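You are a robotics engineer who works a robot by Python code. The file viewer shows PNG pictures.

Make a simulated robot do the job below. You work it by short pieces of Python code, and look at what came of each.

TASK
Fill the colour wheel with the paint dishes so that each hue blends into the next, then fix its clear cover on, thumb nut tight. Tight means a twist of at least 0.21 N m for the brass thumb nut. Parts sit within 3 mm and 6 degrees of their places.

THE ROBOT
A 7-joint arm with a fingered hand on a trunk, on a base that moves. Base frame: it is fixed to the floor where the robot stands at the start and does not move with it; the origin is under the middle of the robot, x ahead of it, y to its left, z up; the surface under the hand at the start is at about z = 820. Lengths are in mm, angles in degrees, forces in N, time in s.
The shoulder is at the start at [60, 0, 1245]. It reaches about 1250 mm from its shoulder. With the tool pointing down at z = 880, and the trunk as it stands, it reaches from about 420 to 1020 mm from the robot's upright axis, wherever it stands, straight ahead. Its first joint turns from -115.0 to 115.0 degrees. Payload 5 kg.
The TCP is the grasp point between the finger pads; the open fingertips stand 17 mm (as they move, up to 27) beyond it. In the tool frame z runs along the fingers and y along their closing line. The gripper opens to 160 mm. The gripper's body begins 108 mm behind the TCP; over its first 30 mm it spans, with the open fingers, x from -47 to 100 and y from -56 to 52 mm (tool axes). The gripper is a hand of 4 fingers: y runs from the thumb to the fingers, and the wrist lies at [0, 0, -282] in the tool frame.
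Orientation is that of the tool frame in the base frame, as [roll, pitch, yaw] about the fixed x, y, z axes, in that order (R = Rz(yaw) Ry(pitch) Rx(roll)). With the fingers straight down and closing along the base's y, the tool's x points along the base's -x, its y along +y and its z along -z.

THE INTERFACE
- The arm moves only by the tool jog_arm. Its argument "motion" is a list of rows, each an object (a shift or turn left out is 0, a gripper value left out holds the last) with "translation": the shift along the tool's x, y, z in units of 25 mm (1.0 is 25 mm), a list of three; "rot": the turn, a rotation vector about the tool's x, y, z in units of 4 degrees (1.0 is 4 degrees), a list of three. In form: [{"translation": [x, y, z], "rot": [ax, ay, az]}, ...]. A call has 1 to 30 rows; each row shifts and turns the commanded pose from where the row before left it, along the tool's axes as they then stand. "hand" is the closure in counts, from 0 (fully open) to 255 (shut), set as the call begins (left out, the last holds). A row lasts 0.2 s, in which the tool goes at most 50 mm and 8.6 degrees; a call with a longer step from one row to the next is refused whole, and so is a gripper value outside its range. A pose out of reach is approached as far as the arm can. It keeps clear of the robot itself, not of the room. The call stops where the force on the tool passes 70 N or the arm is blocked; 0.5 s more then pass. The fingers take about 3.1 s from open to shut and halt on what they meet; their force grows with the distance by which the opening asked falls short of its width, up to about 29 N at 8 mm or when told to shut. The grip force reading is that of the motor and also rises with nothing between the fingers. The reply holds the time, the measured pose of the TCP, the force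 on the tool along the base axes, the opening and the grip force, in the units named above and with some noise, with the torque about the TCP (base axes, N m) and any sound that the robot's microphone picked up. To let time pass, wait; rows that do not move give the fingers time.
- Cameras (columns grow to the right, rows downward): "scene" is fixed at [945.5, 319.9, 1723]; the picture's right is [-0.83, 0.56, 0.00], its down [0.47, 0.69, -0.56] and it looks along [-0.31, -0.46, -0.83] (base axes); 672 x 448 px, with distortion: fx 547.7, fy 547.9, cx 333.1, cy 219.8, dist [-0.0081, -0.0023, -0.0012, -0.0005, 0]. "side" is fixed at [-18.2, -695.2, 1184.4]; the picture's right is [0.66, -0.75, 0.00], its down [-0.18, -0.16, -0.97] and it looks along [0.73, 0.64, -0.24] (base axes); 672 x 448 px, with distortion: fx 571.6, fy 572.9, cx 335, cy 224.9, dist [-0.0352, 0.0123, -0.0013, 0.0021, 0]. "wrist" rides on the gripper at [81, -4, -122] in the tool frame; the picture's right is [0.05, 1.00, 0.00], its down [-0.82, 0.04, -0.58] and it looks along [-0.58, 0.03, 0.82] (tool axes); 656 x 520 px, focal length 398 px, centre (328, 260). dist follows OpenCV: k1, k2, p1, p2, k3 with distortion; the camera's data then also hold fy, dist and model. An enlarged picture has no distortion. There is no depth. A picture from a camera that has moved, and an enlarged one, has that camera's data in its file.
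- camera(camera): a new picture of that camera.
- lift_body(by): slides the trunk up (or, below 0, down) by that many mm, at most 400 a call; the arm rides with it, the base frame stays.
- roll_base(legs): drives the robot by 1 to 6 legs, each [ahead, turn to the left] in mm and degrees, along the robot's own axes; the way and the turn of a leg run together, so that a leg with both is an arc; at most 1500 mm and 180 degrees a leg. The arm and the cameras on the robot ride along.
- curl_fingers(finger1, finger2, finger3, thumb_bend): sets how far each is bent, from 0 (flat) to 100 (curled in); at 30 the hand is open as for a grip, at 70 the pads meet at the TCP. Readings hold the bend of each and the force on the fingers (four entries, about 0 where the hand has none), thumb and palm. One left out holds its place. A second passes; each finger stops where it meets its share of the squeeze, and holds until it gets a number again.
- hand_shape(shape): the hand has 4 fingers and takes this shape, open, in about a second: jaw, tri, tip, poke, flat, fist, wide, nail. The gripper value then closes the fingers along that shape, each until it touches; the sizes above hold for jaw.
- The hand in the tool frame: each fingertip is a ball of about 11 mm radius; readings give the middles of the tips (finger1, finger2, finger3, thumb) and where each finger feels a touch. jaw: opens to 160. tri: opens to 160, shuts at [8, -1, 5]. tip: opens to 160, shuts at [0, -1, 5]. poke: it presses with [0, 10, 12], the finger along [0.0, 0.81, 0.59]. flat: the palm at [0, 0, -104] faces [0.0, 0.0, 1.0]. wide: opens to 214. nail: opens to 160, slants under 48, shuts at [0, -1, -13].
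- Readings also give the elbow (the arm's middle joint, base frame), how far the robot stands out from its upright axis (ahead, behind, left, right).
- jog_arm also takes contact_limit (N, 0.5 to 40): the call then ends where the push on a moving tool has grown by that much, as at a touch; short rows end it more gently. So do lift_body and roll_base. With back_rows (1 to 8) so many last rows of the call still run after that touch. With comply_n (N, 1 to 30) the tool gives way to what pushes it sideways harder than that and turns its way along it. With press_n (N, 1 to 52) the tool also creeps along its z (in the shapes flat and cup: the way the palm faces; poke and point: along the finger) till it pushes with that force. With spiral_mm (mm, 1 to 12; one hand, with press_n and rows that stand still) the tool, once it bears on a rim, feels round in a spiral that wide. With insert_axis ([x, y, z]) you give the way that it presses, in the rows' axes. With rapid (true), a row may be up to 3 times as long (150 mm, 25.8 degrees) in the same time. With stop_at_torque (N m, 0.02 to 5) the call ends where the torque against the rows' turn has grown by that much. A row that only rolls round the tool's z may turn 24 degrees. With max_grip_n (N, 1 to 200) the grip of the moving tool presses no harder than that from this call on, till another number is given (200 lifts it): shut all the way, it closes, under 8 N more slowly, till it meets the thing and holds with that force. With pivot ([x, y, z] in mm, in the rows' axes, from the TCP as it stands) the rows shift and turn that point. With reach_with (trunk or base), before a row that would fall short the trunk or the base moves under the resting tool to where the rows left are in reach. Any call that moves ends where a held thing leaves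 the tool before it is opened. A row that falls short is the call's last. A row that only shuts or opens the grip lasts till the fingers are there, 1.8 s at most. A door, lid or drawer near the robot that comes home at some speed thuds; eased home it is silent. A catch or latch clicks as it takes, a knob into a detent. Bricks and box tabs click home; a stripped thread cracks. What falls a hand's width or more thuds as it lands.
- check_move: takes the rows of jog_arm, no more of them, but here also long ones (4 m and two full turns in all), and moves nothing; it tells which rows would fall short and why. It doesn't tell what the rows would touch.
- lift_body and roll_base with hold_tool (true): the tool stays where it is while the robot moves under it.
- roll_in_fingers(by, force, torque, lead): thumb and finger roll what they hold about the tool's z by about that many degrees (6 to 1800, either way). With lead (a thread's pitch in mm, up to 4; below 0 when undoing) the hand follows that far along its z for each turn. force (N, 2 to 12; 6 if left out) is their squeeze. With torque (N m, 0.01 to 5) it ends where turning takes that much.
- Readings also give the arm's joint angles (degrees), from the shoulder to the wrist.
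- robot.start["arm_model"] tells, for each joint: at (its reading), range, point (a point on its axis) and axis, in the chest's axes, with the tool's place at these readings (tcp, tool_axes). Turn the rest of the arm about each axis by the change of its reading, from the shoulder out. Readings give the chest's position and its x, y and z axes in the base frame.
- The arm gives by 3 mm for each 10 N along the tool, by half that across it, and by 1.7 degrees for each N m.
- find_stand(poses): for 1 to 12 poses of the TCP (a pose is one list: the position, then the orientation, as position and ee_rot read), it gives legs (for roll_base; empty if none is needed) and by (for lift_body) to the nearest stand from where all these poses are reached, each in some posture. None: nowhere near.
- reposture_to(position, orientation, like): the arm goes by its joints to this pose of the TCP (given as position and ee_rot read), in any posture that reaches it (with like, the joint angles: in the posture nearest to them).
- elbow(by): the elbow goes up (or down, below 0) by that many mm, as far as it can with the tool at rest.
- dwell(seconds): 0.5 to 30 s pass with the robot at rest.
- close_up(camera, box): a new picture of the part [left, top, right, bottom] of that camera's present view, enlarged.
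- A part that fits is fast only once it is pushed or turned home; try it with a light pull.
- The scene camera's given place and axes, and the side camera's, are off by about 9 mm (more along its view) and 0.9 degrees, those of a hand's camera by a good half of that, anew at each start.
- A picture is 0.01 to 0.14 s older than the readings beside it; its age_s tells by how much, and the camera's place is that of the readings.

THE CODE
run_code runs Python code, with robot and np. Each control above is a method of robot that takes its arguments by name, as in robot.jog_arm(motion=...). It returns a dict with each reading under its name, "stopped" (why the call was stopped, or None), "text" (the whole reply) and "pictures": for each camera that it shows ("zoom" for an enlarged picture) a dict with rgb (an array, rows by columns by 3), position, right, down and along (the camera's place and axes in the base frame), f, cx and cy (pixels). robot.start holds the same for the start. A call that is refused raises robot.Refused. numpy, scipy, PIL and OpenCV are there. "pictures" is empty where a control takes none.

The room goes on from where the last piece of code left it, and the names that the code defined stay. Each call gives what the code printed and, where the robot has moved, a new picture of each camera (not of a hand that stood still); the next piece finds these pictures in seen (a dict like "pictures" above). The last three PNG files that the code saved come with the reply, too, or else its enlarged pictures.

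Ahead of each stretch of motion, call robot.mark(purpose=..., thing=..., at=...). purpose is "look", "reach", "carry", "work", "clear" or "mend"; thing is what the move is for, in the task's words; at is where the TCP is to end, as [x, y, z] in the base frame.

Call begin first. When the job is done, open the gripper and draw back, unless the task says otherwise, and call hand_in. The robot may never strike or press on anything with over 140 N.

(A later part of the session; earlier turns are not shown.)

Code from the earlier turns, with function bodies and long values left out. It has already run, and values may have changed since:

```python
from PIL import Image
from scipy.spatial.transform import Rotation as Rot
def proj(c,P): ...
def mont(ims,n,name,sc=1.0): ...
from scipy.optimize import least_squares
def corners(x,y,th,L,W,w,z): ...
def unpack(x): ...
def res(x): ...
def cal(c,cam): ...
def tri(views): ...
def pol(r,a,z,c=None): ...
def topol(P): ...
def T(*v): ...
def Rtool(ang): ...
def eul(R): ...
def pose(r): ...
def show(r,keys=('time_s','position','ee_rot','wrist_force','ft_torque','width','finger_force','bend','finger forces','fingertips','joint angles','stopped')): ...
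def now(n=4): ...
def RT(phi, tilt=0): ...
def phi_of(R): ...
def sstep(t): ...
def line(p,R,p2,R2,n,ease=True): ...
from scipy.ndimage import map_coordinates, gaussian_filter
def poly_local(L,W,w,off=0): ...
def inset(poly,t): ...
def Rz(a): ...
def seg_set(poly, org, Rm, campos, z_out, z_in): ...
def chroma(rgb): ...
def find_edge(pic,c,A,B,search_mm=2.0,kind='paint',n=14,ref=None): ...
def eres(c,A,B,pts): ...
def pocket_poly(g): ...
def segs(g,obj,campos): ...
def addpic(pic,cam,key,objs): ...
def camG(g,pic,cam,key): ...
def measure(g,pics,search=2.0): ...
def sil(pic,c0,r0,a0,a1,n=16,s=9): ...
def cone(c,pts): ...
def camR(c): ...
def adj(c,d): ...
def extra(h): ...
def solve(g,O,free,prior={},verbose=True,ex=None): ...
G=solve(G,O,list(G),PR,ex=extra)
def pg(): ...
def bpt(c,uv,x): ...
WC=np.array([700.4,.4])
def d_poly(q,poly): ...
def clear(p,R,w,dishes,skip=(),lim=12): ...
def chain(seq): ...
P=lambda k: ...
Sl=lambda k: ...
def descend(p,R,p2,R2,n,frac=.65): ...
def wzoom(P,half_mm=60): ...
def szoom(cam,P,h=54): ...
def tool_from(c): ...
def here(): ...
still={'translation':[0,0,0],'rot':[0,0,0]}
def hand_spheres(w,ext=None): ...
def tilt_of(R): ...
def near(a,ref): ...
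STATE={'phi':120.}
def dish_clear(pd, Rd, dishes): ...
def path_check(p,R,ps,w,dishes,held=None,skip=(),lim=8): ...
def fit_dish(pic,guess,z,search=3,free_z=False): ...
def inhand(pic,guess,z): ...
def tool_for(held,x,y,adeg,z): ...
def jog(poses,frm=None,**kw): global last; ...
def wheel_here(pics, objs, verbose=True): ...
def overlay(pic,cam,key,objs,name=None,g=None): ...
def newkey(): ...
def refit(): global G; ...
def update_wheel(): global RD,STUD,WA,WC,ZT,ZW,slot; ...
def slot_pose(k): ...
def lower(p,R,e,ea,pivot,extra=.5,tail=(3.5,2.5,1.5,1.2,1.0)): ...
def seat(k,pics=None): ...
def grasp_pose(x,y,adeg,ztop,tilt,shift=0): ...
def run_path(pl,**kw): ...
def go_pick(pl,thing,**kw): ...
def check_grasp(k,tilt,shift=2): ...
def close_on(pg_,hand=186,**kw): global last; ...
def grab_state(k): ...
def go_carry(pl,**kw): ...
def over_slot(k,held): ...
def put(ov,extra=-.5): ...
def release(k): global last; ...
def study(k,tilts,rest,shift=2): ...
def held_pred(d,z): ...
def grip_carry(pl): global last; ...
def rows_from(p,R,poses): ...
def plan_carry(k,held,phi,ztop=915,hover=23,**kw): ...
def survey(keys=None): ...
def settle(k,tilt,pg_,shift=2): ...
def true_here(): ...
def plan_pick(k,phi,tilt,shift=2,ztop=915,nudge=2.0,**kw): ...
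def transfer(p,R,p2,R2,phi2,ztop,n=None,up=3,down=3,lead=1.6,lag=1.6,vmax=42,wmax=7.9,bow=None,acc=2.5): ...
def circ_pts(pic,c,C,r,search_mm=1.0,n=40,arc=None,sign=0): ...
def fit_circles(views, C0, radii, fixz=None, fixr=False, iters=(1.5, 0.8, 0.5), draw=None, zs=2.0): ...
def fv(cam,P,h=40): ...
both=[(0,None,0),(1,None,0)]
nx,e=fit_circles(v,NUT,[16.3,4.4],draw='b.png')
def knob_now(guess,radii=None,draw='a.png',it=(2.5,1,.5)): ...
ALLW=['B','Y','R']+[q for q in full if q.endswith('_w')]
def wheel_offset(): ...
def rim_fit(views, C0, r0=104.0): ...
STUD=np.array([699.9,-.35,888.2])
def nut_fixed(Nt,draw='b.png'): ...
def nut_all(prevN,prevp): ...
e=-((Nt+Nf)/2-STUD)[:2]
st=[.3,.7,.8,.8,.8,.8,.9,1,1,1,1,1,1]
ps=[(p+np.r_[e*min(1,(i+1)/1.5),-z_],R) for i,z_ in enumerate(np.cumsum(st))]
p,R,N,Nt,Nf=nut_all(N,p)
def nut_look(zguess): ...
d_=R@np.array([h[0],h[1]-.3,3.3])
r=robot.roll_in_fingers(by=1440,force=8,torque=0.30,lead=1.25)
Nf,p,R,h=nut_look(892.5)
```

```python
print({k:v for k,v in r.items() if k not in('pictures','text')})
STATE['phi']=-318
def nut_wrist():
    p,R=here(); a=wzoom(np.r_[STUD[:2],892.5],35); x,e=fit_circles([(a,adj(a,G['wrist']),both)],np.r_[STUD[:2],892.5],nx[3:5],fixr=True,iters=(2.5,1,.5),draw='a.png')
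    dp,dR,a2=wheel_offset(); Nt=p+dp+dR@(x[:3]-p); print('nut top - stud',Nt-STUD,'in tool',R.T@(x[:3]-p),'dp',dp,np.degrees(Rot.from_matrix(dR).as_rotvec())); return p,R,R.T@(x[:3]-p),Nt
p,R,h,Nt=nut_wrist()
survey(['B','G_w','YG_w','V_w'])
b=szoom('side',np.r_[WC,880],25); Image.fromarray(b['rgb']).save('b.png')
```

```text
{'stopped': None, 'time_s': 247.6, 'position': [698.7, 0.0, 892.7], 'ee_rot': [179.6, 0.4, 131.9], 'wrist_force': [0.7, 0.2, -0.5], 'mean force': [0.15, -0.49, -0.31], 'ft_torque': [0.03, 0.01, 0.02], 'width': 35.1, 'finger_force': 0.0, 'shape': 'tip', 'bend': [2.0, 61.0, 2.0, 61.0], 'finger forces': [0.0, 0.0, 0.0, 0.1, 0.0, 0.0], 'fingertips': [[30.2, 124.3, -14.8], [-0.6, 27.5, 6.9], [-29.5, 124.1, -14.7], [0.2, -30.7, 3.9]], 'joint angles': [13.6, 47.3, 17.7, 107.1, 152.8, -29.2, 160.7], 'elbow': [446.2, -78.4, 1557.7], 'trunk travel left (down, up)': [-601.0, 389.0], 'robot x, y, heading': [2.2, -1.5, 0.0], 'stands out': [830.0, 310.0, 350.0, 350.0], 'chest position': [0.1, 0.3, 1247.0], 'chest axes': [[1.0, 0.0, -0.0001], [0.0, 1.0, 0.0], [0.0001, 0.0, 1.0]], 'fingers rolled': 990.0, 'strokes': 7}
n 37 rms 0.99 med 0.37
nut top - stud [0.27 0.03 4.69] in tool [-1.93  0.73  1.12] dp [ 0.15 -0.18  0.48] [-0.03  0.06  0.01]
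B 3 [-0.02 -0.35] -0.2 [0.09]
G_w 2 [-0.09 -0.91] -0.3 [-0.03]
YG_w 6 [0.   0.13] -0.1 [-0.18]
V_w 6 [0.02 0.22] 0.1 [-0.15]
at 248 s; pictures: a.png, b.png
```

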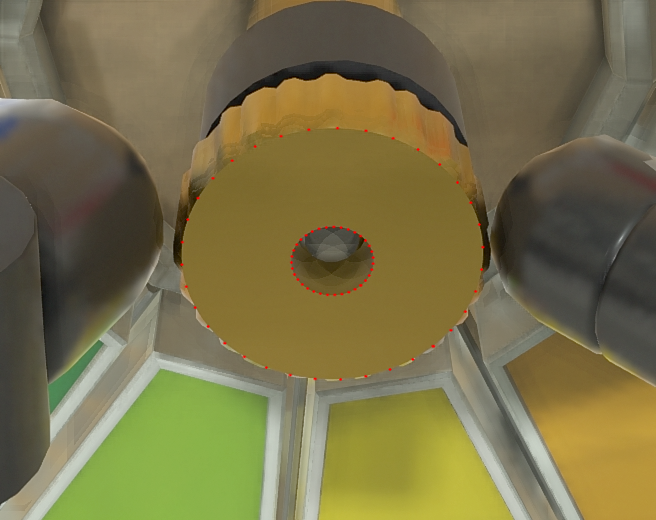

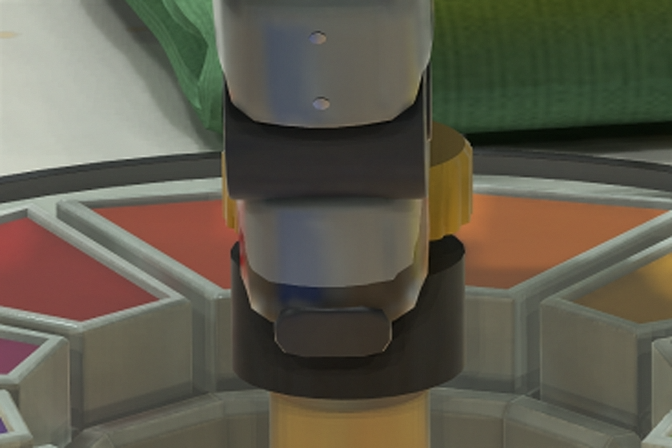

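```python
robot.mark(purpose='work',thing='brass thumb nut',at=list(p-[0,0,.7]))
r=robot.roll_in_fingers(by=450,force=8,torque=0.30,lead=1.25); last=r; print(r['text']); print(r['stopped'])
p,R,h,Nt=nut_wrist()
b=szoom('side',np.r_[WC,880],25); Image.fromarray(b['rgb']).save('b.png')
```

```text
time_s: 292.8
position: [700.5, -0.0, 891.5]
ee_rot: [179.7, 0.2, -106.4]
wrist_force: [0.1, 0.0, -0.1]
mean force: [-0.05, -0.08, 0.14]
ft_torque: [0.01, -0.01, 0.04]
width: 36.5
finger_force: 0.1
shape: tip
bend: [1.0, 61.0, 3.0, 61.0]
finger forces: [0.1, 0.0, 0.1, 0.0, 0.1, 0.0]
fingertips: [[30.6, 125.2, -15.0], [0.8, 29.2, 5.7], [-30.4, 121.9, -11.7], [-0.6, -29.8, 4.0]]
joint angles: [32.7, 56.7, 43.9, 106.4, 121.8, -42.7, 61.2]
elbow: [441.4, -208.0, 1493.6]
trunk travel left (down, up): [-602.0, 388.0]
robot x, y, heading: [2.2, -1.5, 0.0]
stands out: [785.0, 310.0, 350.0, 350.0]
chest position: [0.1, 0.2, 1247.0]
chest axes: [[1.0, 0.0, -0.0001], [0.0, 1.0, 0.0], [0.0001, 0.0, 1.0]]
fingers rolled: 238.0
strokes: 5
stopped: the twist at the wrist rose to the torque asked for
the twist at the wrist rose to the torque asked for
n 34 rms 0.54 med 0.32
nut top - stud [0.37 0.2  4.2 ] in tool [-0.88  1.25 -0.43] dp [-0.06 -0.61 -0.01] [0.05 0.07 0.07]
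at 293 s; pictures: scene, wrist, side, a.png, b.png
```

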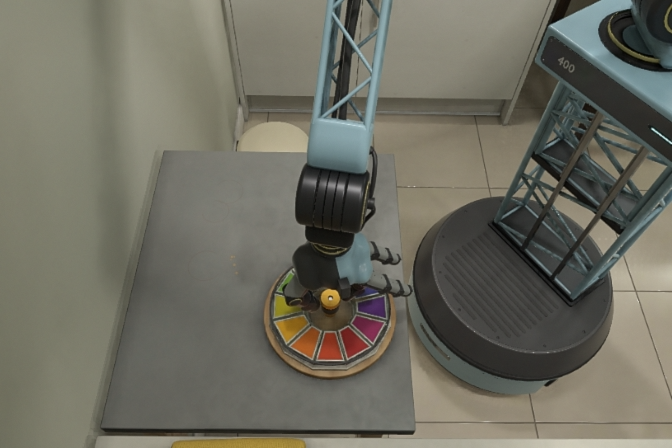

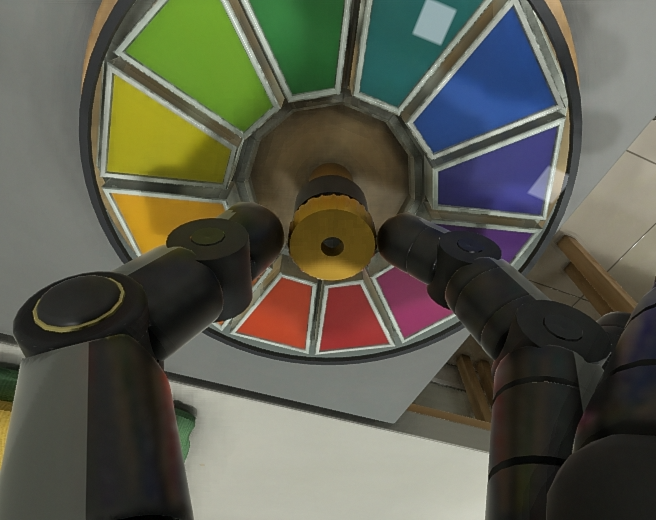

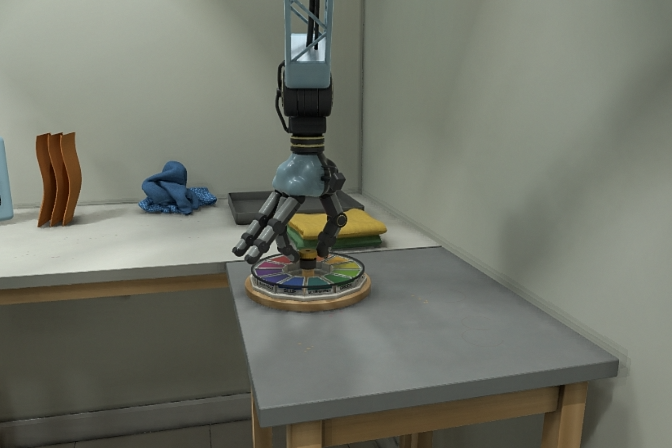

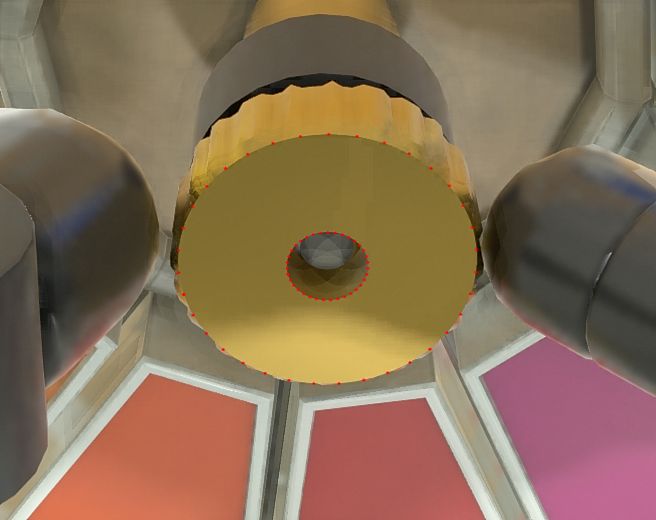

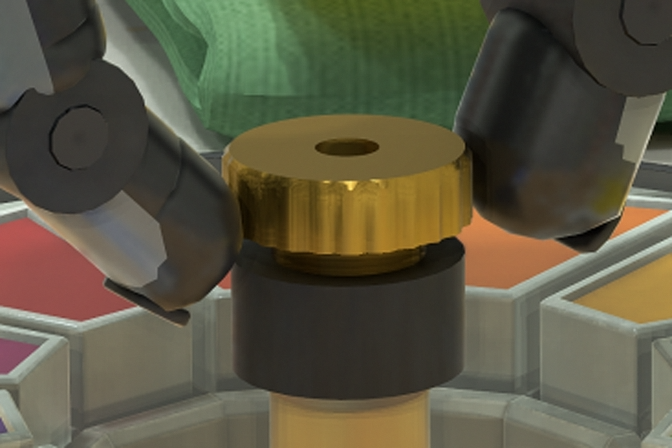

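```python
STATE['phi']=-196; before=szoom('side',np.r_[WC,885],14)
d_=R@np.array([h[0],h[1]-.3,-1.0]); robot.mark(purpose='work',thing='brass thumb nut',at=list(p+d_))
r=robot.jog_arm(motion=[{'translation':list(map(float,R.T@d_/25)),'rot':[0,0,0]}]+[still]*5,hand=255,max_grip_n=25); last=r
print({k:r.get(k) for k in('time_s','wrist_force','mean force','ft_torque','width','finger_force','bend','finger forces','touch','stopped')})
r=robot.jog_arm(motion=[{'translation':[0,0,0],'rot':[0,0,.3]}]*20,stop_at_torque=0.28); last=r; print(r['text'])
after=szoom('side',np.r_[WC,885],14); mont([before['rgb'],after['rgb']],2,'a.png')
```

```text
{'time_s': 295.3, 'wrist_force': [1.2, -1.4, -0.4], 'mean force': [0.76, -0.36, 0.08], 'ft_torque': [0.02, 0.04, 0.11], 'width': 28.0, 'finger_force': 25.2, 'bend': [26.0, 64.0, 25.0, 63.0], 'finger forces': [0.0, 21.2, 0.0, 0.1, 23.2, 0.0], 'touch': [None, [-0.5, 14.5, 5.0], None, [1.1, -16.1, 3.6]], 'stopped': None}
time_s: 300.9
position: [701.0, 2.8, 892.0]
ee_rot: [-179.9, 0.6, -129.7]
wrist_force: [7.9, 2.5, -1.8]
ft_torque: [0.05, 0.02, 0.26]
width: 26.3
finger_force: 25.3
shape: tip
bend: [27.0, 65.0, 27.0, 63.0]
finger forces: [0.0, 19.9, 0.0, 0.0, 26.7, 0.1]
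fingertips: [[29.9, 94.5, 5.4], [0.0, 21.0, 5.0], [-29.5, 94.9, 4.5], [-0.5, -25.8, 4.2]]
touch: [-, [1.3, 13.9, 5.0], -, [2.8, -17.7, 4.3]]
joint angles: [29.6, 54.3, 39.6, 106.7, 126.2, -39.3, 82.1]
elbow: [443.2, -188.3, 1511.0]
joints allow a turn about the tool's z of: [110.0, -260.0]
trunk travel left (down, up): [-602.0, 388.0]
robot x, y, heading: [2.2, -1.5, 0.0]
stands out: [773.0, 310.0, 350.0, 350.0]
chest position: [2.0, -0.6, 1248.3]
chest axes: [[1.0, -0.0001, -0.0006], [0.0001, 1.0, 0.0], [0.0006, 0.0, 1.0]]
at 301 s; pictures: scene, wrist, side, a.png
```

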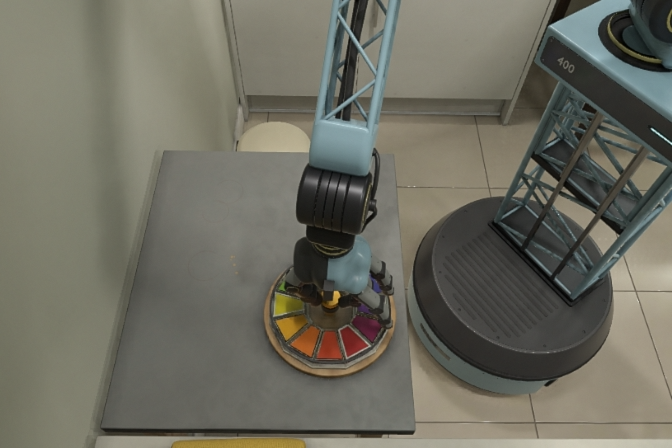

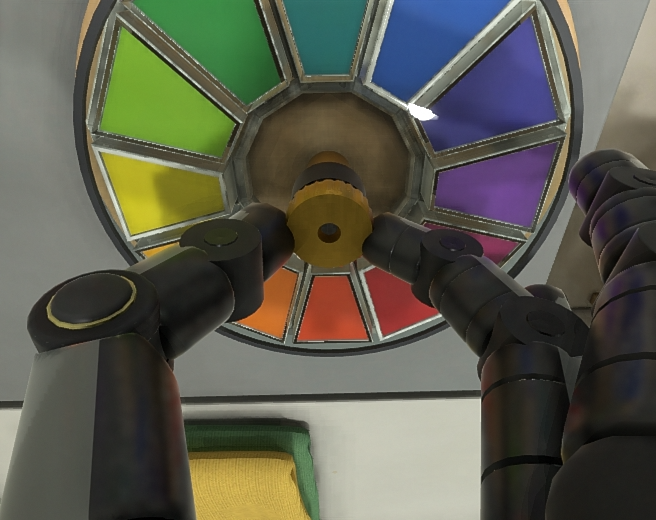

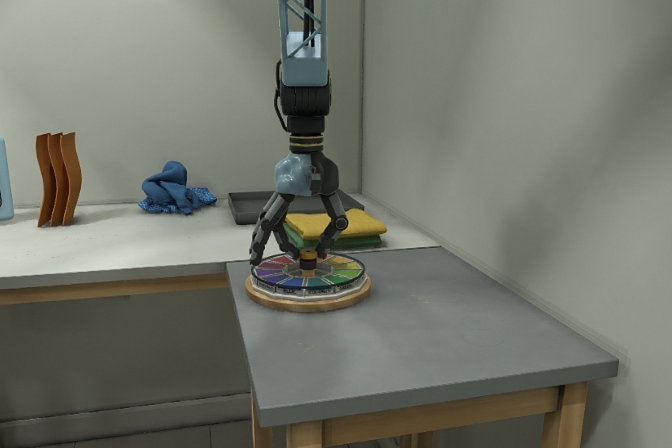

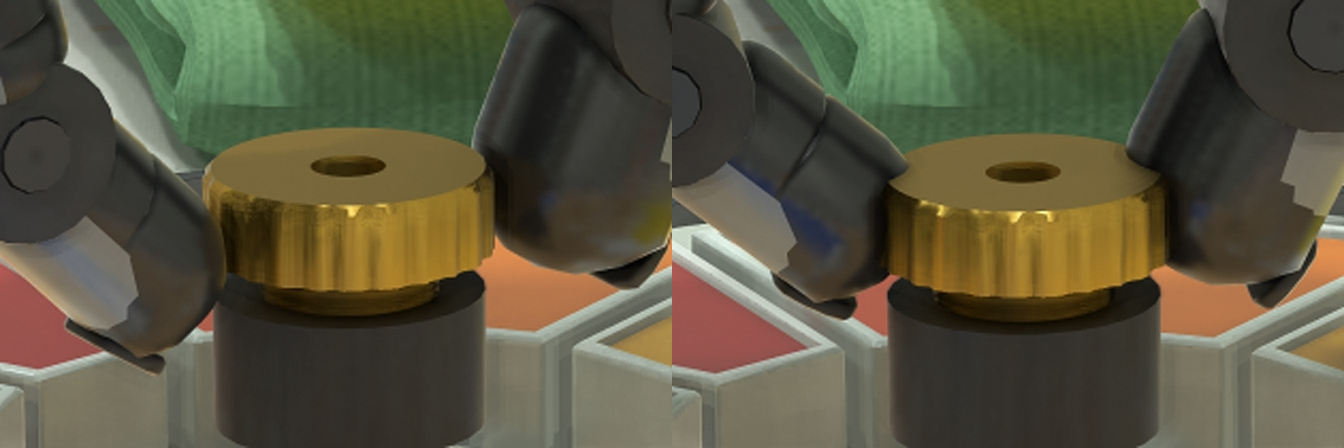

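```python
def wheel_pose(draw='b.png'):
    ps_=szoom('scene',np.r_[WC,850],75); pd_=szoom('side',np.r_[WC,850],65); x=np.zeros(4)
    def gg(x):
        g=dict(G); Q=Rz(np.radians(x[2]))[:2,:2]; g['zw']=G['zw']+x[3]
        for k in ALLW: g[k]=np.r_[WC+x[:2]+Q@(G[k][:2]-WC),G[k][2]+np.radians(x[2])]
        return g
    for s in(3.5,2.5,1.5):
        O=measure(gg(x),[(ps_,'scene',None,ALLW),(pd_,'side',None,ALLW)],s)
        def f(x):
            g=gg(x); r=[]
            for pic,cam,key,obj,i,pts,sc in O:
                c=adj(pic,G[cam]); r+=list(eres(c,*segs(g,obj,c['position'])[i],pts)/.4)
            return np.array(r)
        s_=least_squares(f,x,loss='cauchy'); x=s_.x
    print('wheel shift x,y,deg,z',x,len(O),np.median(abs(s_.fun)).round(2))
    mont([overlay(ps_,'scene',None,ALLW,g=gg(x)),overlay(pd_,'side',None,ALLW,g=gg(x))],2,draw); return x
wheel_pose()
vs=fv('side',np.r_[WC,882],22); vc=fv('scene',np.r_[WC,882],25)
nf,e=fit_circles([(*vs,both),(*vc,both)],np.r_[STUD[:2],892.2],nx[3:5],fixr=True,iters=(2,1,.5),draw='a.png'); print(nf[:3]-STUD,e)
```

```text
wheel shift x,y,deg,z [-1.23 -1.61 -0.63 -0.04] 39 0.52
[-1.14 -1.54  4.04] 0.17682927537865284
at 301 s; pictures: b.png, a.png
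```

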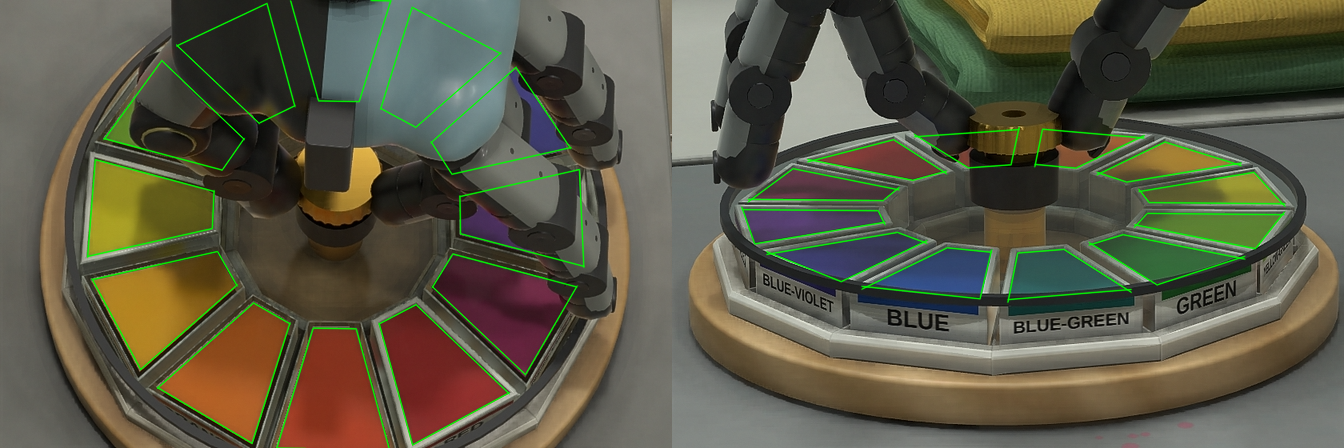

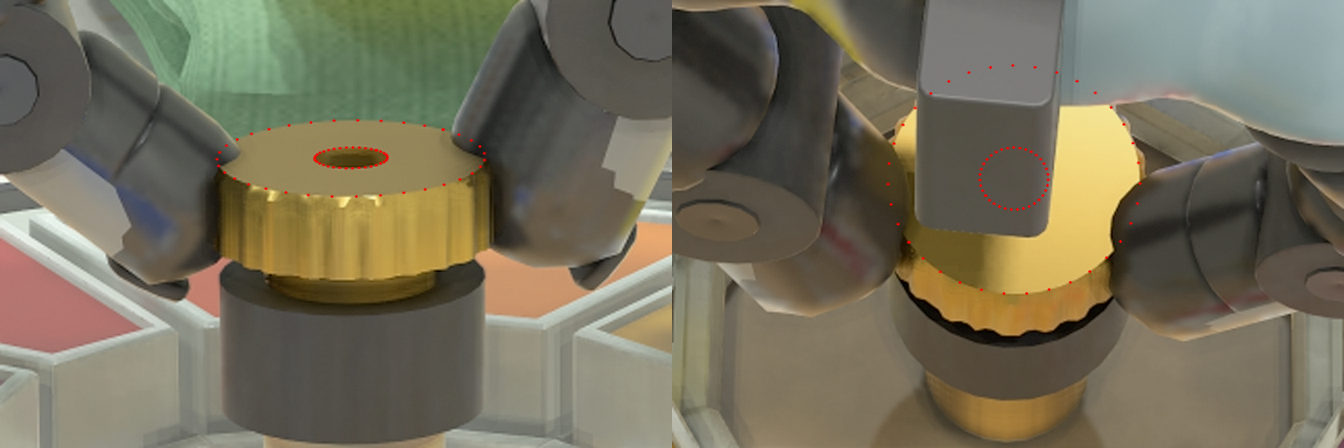

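```python
for i in range(2):
    r=robot.dwell(seconds=.5); last=r; print({k:r.get(k) for k in('time_s','wrist_force','ft_torque','width','finger forces','touch')})
p,R=here(); a=wzoom(nf[:3],35); x,e=fit_circles([(a,adj(a,G['wrist']),both)],nf[:3],nx[3:5],fixr=True,iters=(2.5,1,.5),draw='a.png'); off=x[:3]-p; print(R.T@off)
print('twist about the nut axis',r['ft_torque'][2]-np.cross(off/1000,r['wrist_force'])[2])
```

```text
{'time_s': 301.4, 'wrist_force': [7.5, 1.9, -1.3], 'ft_torque': [0.06, 0.02, 0.24], 'width': 26.3, 'finger forces': [0.0, 19.7, 0.0, 0.0, 26.0, 0.0], 'touch': [None, [0.9, 13.4, 5.2], None, [2.7, -17.6, 4.5]]}
{'time_s': 301.9, 'wrist_force': [6.9, 2.2, 0.4], 'ft_torque': [0.08, 0.05, 0.24], 'width': 26.3, 'finger forces': [0.1, 19.5, 0.1, 0.1, 26.0, 0.0], 'touch': [None, [1.4, 14.0, 4.9], None, [2.2, -16.9, 4.2]]}
[ 4.18 -0.29  1.21]
twist about the nut axis 0.22186874394993208
at 302 s; pictures: scene, wrist, side, a.png
```

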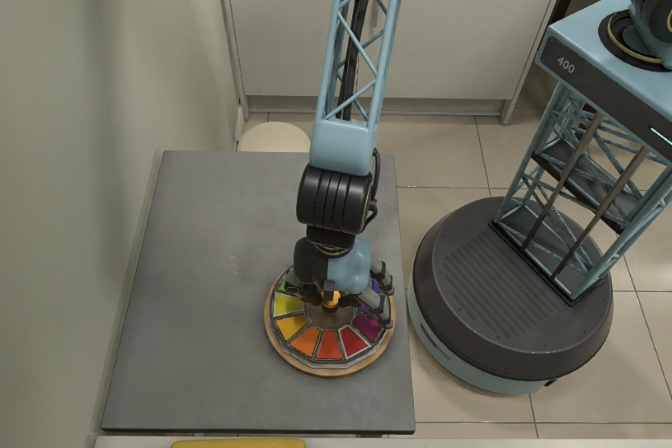

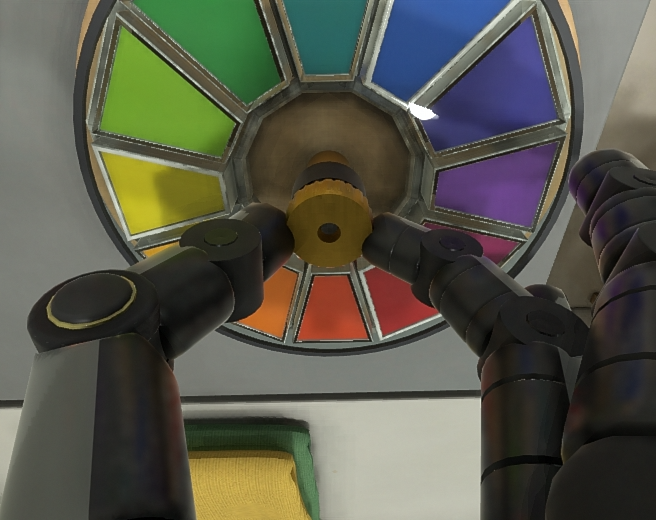

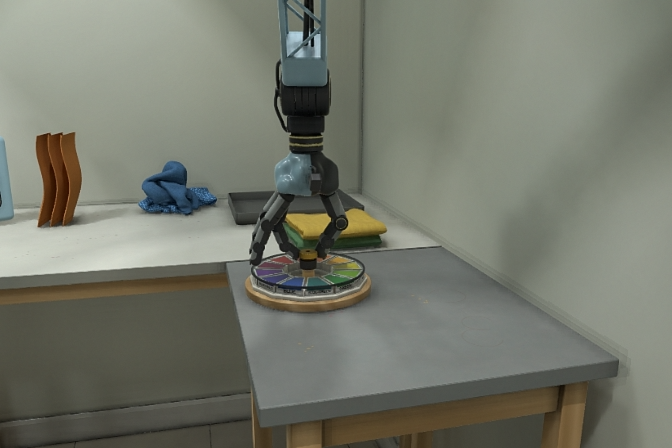

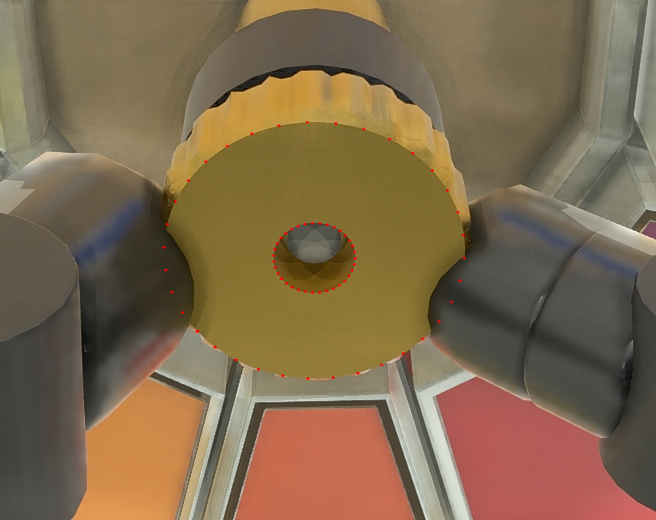

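```python
def unwrap(pic,guess):
    c=adj(pic,G['side']); x,e=fit_circles([(pic,c,both)],np.array(guess),nx[3:5],fixz=True,fixr=True,iters=(1.5,.8,.5))
    az=np.degrees(np.arctan2(*(c['position']-x[:3])[[1,0]])); A=np.arange(-55,55,.25)+round(az); zz=np.arange(.0,13,.1)
    P=np.stack([x[0]+16.7*np.cos(np.radians(A))[None]+0*zz[:,None],x[1]+16.7*np.sin(np.radians(A))[None]+0*zz[:,None],x[2]-zz[:,None]+0*A[None]],-1)
    u=proj(c,P.reshape(-1,3)); im=np.stack([map_coordinates(pic['rgb'][...,k].astype(float),[u[:,1]-.5,u[:,0]-.5],order=1) for k in range(3)],-1).reshape(len(zz),len(A),3)
    pr=np.log(im[30:85].mean((0,2))); pr=(pr-gaussian_filter(pr,30))*np.hanning(len(A))
    out={n:np.sum(pr*np.exp(-1j*n*np.radians(A))) for n in range(16,37)}; n=max(out,key=lambda k:abs(out[k]))
    print(x[:3],'best n',n,{k:(round(abs(out[k]),1),round(-np.degrees(np.angle(out[k]))/k,1)) for k in(20,22,24,26)}); return im.astype(np.uint8)
now_=szoom('side',np.r_[WC,885],14)
ims=[unwrap(before,[700.0,-.25,892.3]),unwrap(after,[698.8,-1.9,892.3]),unwrap(now_,[698.8,-1.9,892.3])]
mont(ims,1,'a.png',2)
```

```text
[700.19  -0.11 892.3 ] best n 25 {20: (np.float64(5.2), np.float64(-0.3)), 22: (np.float64(8.7), np.float64(0.7)), 24: (np.float64(13.1), np.float64(3.1)), 26: (np.float64(14.0), np.float64(5.6))}
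[698.63  -2.07 892.3 ] best n 25 {20: (np.float64(5.1), np.float64(7.0)), 22: (np.float64(8.0), np.float64(-6.6)), 24: (np.float64(10.1), np.float64(-3.0)), 26: (np.float64(10.2), np.float64(0.4))}
[698.62  -2.09 892.3 ] best n 25 {20: (np.float64(5.0), np.float64(7.0)), 22: (np.float64(7.9), np.float64(-6.7)), 24: (np.float64(10.0), np.float64(-3.0)), 26: (np.float64(10.2), np.float64(0.3))}
at 302 s; pictures: a.png
```

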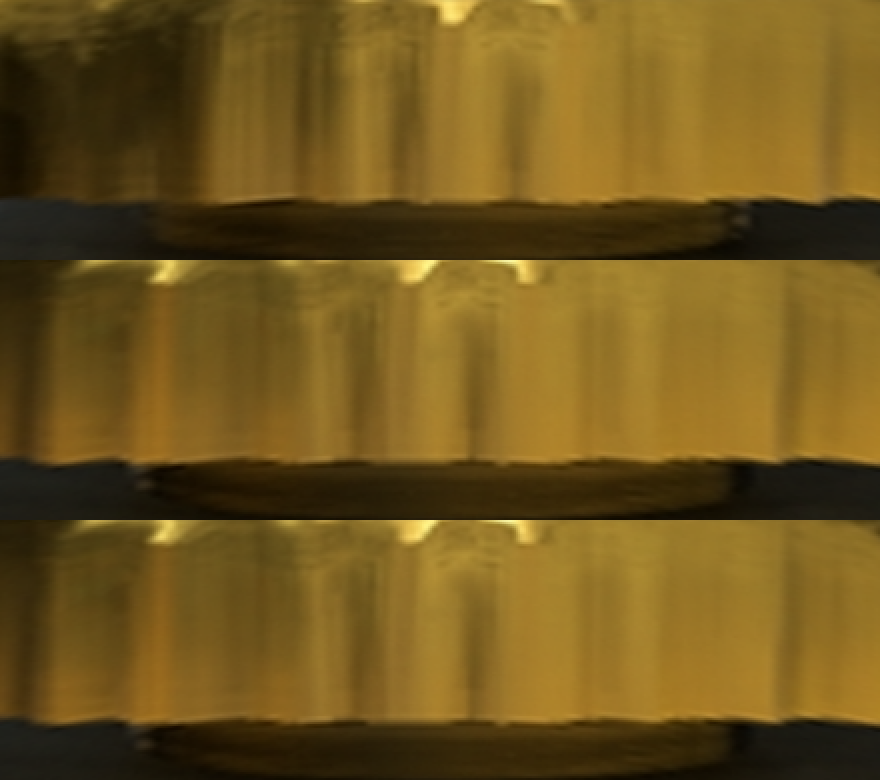

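```python
def nut_axis(guess):
    p,R=here(); a=wzoom(guess,35); x,e=fit_circles([(a,adj(a,G['wrist']),both)],np.array(guess),nx[3:5],fixr=True,iters=(3,1.2,.5)); return p,R,x[:3]
def phase():
    pic=szoom('side',np.r_[WC,885],14); c=adj(pic,G['side']); x,e=fit_circles([(pic,c,both)],NG,nx[3:5],fixz=True,fixr=True,iters=(1.5,.8,.5))
    A=np.arange(-55,55,.25)-136; zz=np.arange(3,8.5,.1)
    P=np.stack([x[0]+16.7*np.cos(np.radians(A))[None]+0*zz[:,None],x[1]+16.7*np.sin(np.radians(A))[None]+0*zz[:,None],x[2]-zz[:,None]+0*A[None]],-1)
    u=proj(c,P.reshape(-1,3)); pr=np.log(map_coordinates(pic['rgb'].astype(float).mean(2),[u[:,1]-.5,u[:,0]-.5],order=1).reshape(len(zz),-1).mean(0)); pr=(pr-gaussian_filter(pr,30))*np.hanning(len(A))
    return round(-np.degrees(np.angle(np.sum(pr*np.exp(-24j*np.radians(A)))))/24,1),x[:2]
NG=np.array([698.7,-2.0,892.3])
def report(r):
    p,R,N=nut_axis(NG); off=N-p; F=np.array(r.get('mean force') or r['wrist_force'])
    print('t',r['time_s'],'phi',round(phi_of(R),1),'F',F,'Tz',r['ft_torque'][2],'about nut',round(r['ft_torque'][2]-np.cross(off/1000,F)[2],3),'nut in tool',R.T@off,'knurl',phase(),'ff',r['finger forces'],'stop',r['stopped']); return p,R,N
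robot.mark(purpose='work',thing='brass thumb nut',at=list(p))
r=robot.jog_arm(motion=[still]*2,hand=192); last=r
p,R,N=report(r)
```

```text
t 305.1 phi 139.7 F [0.22 0.19 0.21] Tz -0.02 about nut -0.02 nut in tool [ 5.07 -0.08  0.69] knurl (np.float64(-3.0), array([698.96,  -1.78])) ff [0.1, 0.1, 0.0, 0.0, 0.1, 0.0] stop None
at 305 s; pictures: scene, wrist, side, 607_zoom.png, 608_zoom.png
```

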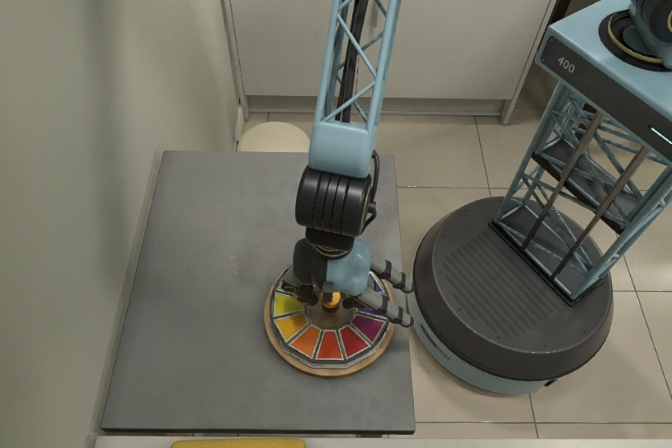

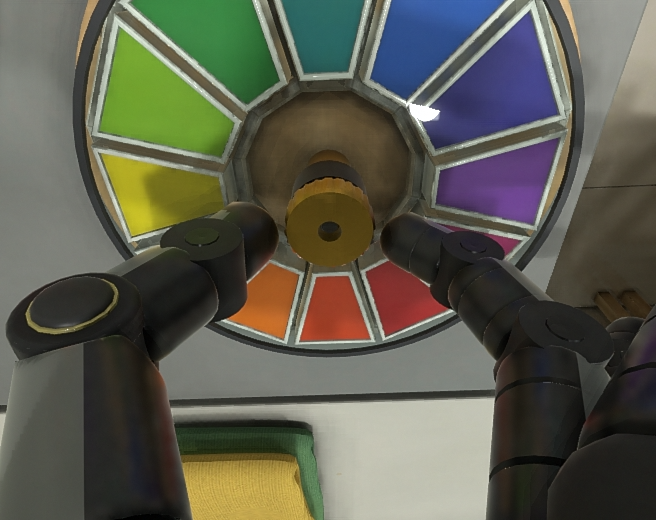

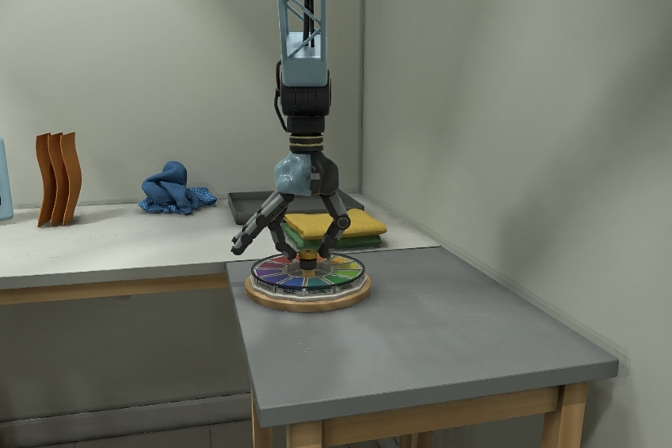

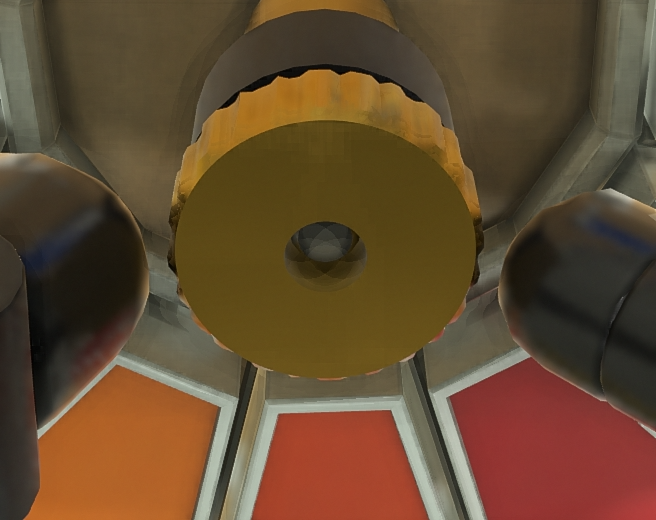

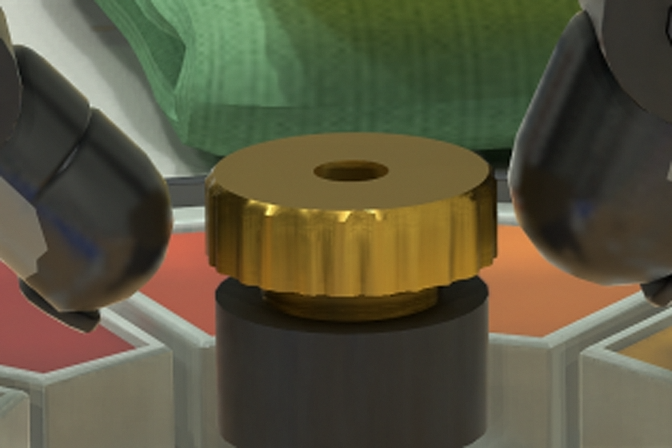

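```python
NG=np.array([698.96,-1.78,892.3])
h=R.T@(N-p); d_=R@np.array([h[0],h[1]-.3,h[2]-.3]); robot.mark(purpose='work',thing='brass thumb nut',at=list(p+d_))
r=jog([(p+d_*.6,R),(p+d_,R)],(p,R)); p,R,N=report(r); h=R.T@(N-p)
first=[{'translation':[float(h[0]/25),0,0],'rot':[0,0,0]}] if abs(h[0])>.8 else [still]
r=robot.jog_arm(motion=first+[still]*4,hand=255,max_grip_n=26); last=r; p,R,N=report(r)
r=robot.jog_arm(motion=[{'translation':[0,0,0],'rot':[0,0,.3125]}]*4,stop_at_torque=0.33); last=r; p,R,N=report(r)
```

```text
t 305.9 pos [696.98  -4.86 894.35] err [-1.98 -2.02  1.91] roterr [-0.05 -0.08 -0.04] F [0.0, 0.2, 0.4] w 39.7 gf 0.0 bend [2.0, 60.0, 1.0, 60.0] ff [0.0, 0.0, 0.1, 0.1, 0.1, 0.1] stop None
t 305.9 phi 139.7 F [0.  0.2 0.4] Tz 0.01 about nut 0.009 nut in tool [-3.52 -0.45  1.01] knurl (np.float64(-2.7), array([698.93,  -1.78])) ff [0.0, 0.0, 0.1, 0.1, 0.1, 0.1] stop None
t 307.3 phi 139.5 F [-0.28  0.23  0.17] Tz -0.09 about nut -0.09 nut in tool [ 0.38 -0.05  0.41] knurl (np.float64(-2.7), array([698.59,  -2.1 ])) ff [0.0, 23.6, 0.1, 0.1, 23.5, 0.0] stop None
t 308.5 phi 134.8 F [-0.9  0.5  0.4] Tz 0.11 about nut 0.11 nut in tool [ 0.23 -0.26  0.52] knurl (np.float64(-3.0), array([698.62,  -2.08])) ff [0.0, 23.1, 0.0, 0.1, 22.8, 0.0] stop None
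at 308 s; pictures: scene, wrist, side, 620_zoom.png, 624_zoom.png, 625_zoom.png
```

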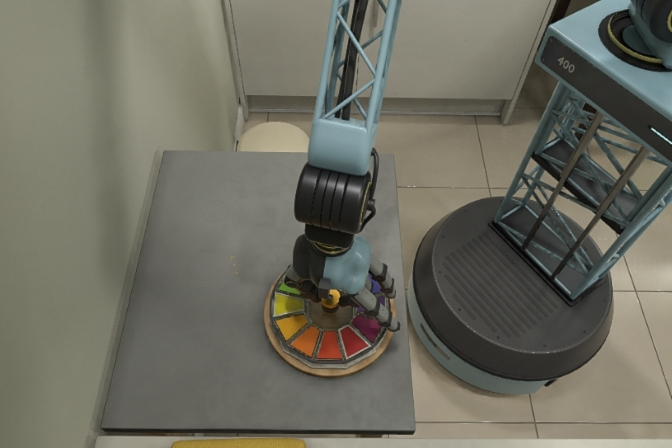

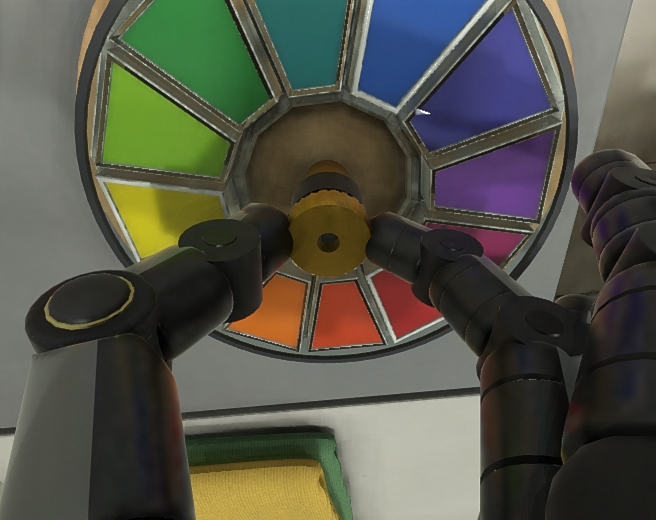

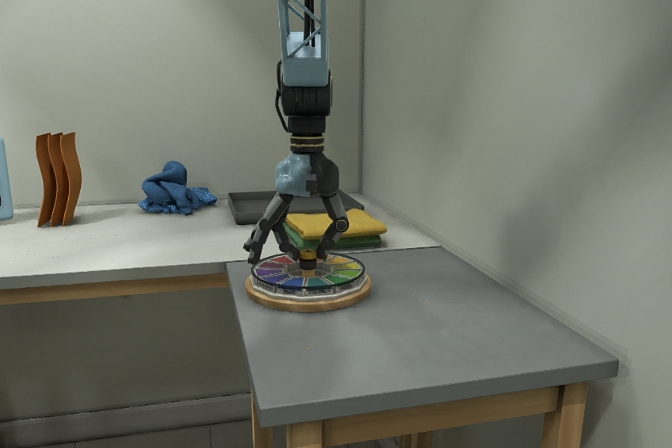

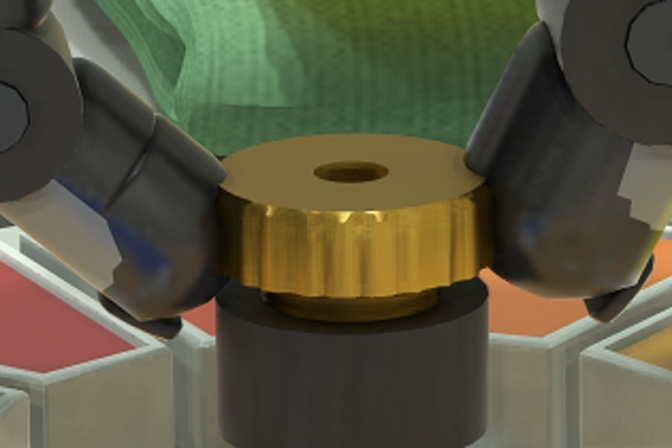

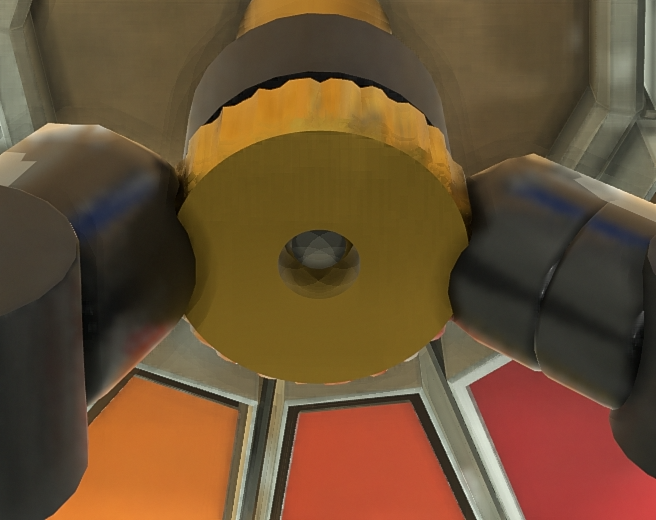

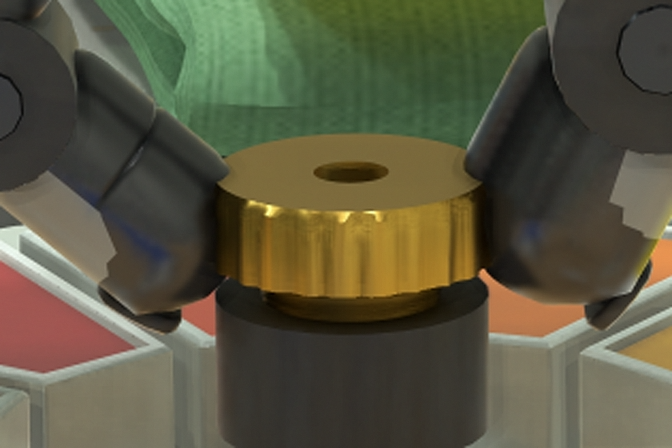

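```python
r=robot.jog_arm(motion=[{'translation':[0,0,0],'rot':[0,0,.3125]}]*4,stop_at_torque=0.25); last=r; p,R,N=report(r)
```

```text
t 309.5 phi 130.2 F [-0.3 -0.6  0. ] Tz 0.17 about nut 0.17 nut in tool [ 0.74 -0.64  0.85] knurl (np.float64(-3.3), array([698.62,  -2.08])) ff [0.0, 23.3, 0.0, 0.1, 23.5, 0.0] stop None
at 310 s; pictures: scene, wrist, side, 630_zoom.png, 631_zoom.png
```

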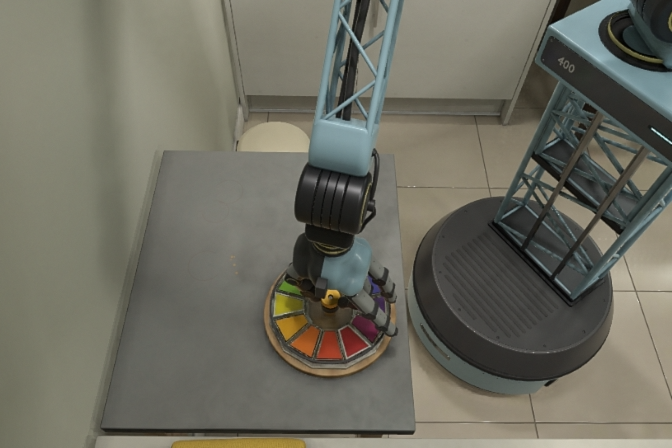

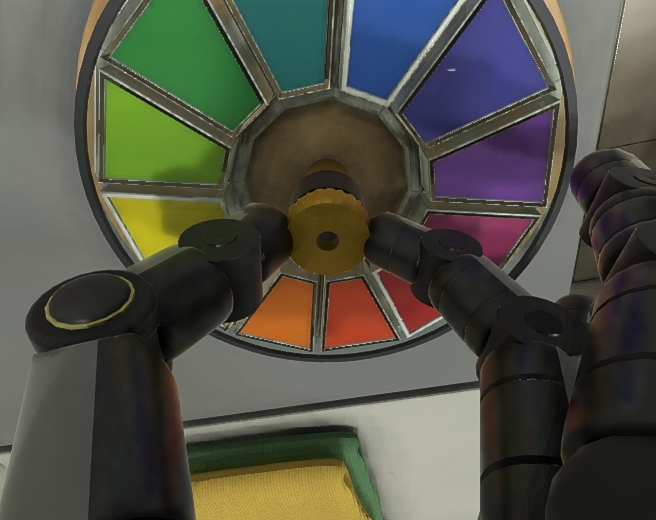

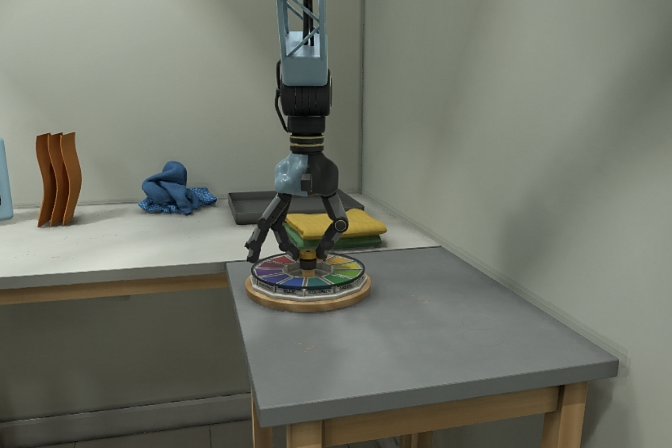

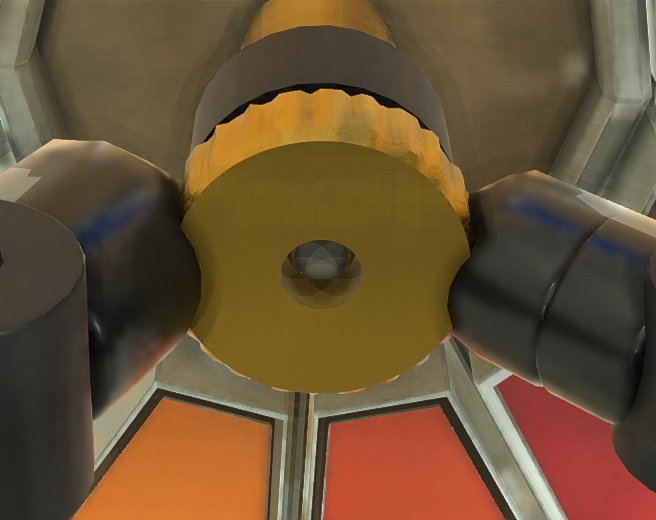

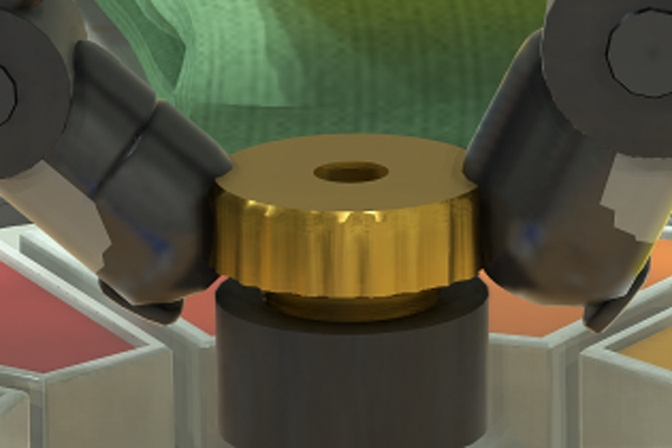

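```python
print(r['fingertips'],r['touch'])
r=robot.jog_arm(motion=[{'translation':[0,0,0],'rot':[0,0,.5]}]*5,stop_at_torque=0.16); last=r; p,R,N=report(r); print(r['fingertips'],r['touch'])
```

```text
[[30.0, 95.6, 3.7], [0.5, 21.0, 6.2], [-30.3, 107.8, -0.9], [0.2, -26.0, 3.8]] [None, [-0.1, 14.1, 5.7], None, [-0.2, -17.4, 4.3]]
t 311.1 phi 122.6 F [-0.3  0.1  0.4] Tz 0.25 about nut 0.25 nut in tool [-0.11 -0.56  1.1 ] knurl (np.float64(-4.5), array([698.6,  -2.1])) ff [0.1, 25.4, 0.1, 0.0, 25.0, 0.0] stop stopped in row 5: the torque grew by the amount asked; the commanded pose is now the measured one
[[30.0, 95.6, 3.7], [0.1, 21.8, 5.9], [-30.3, 107.8, -0.9], [0.2, -26.0, 3.8]] [None, [-1.1, 13.7, 6.4], None, [1.7, -16.6, 3.4]]
at 311 s; pictures: scene, wrist, side, 636_zoom.png, 637_zoom.png
```

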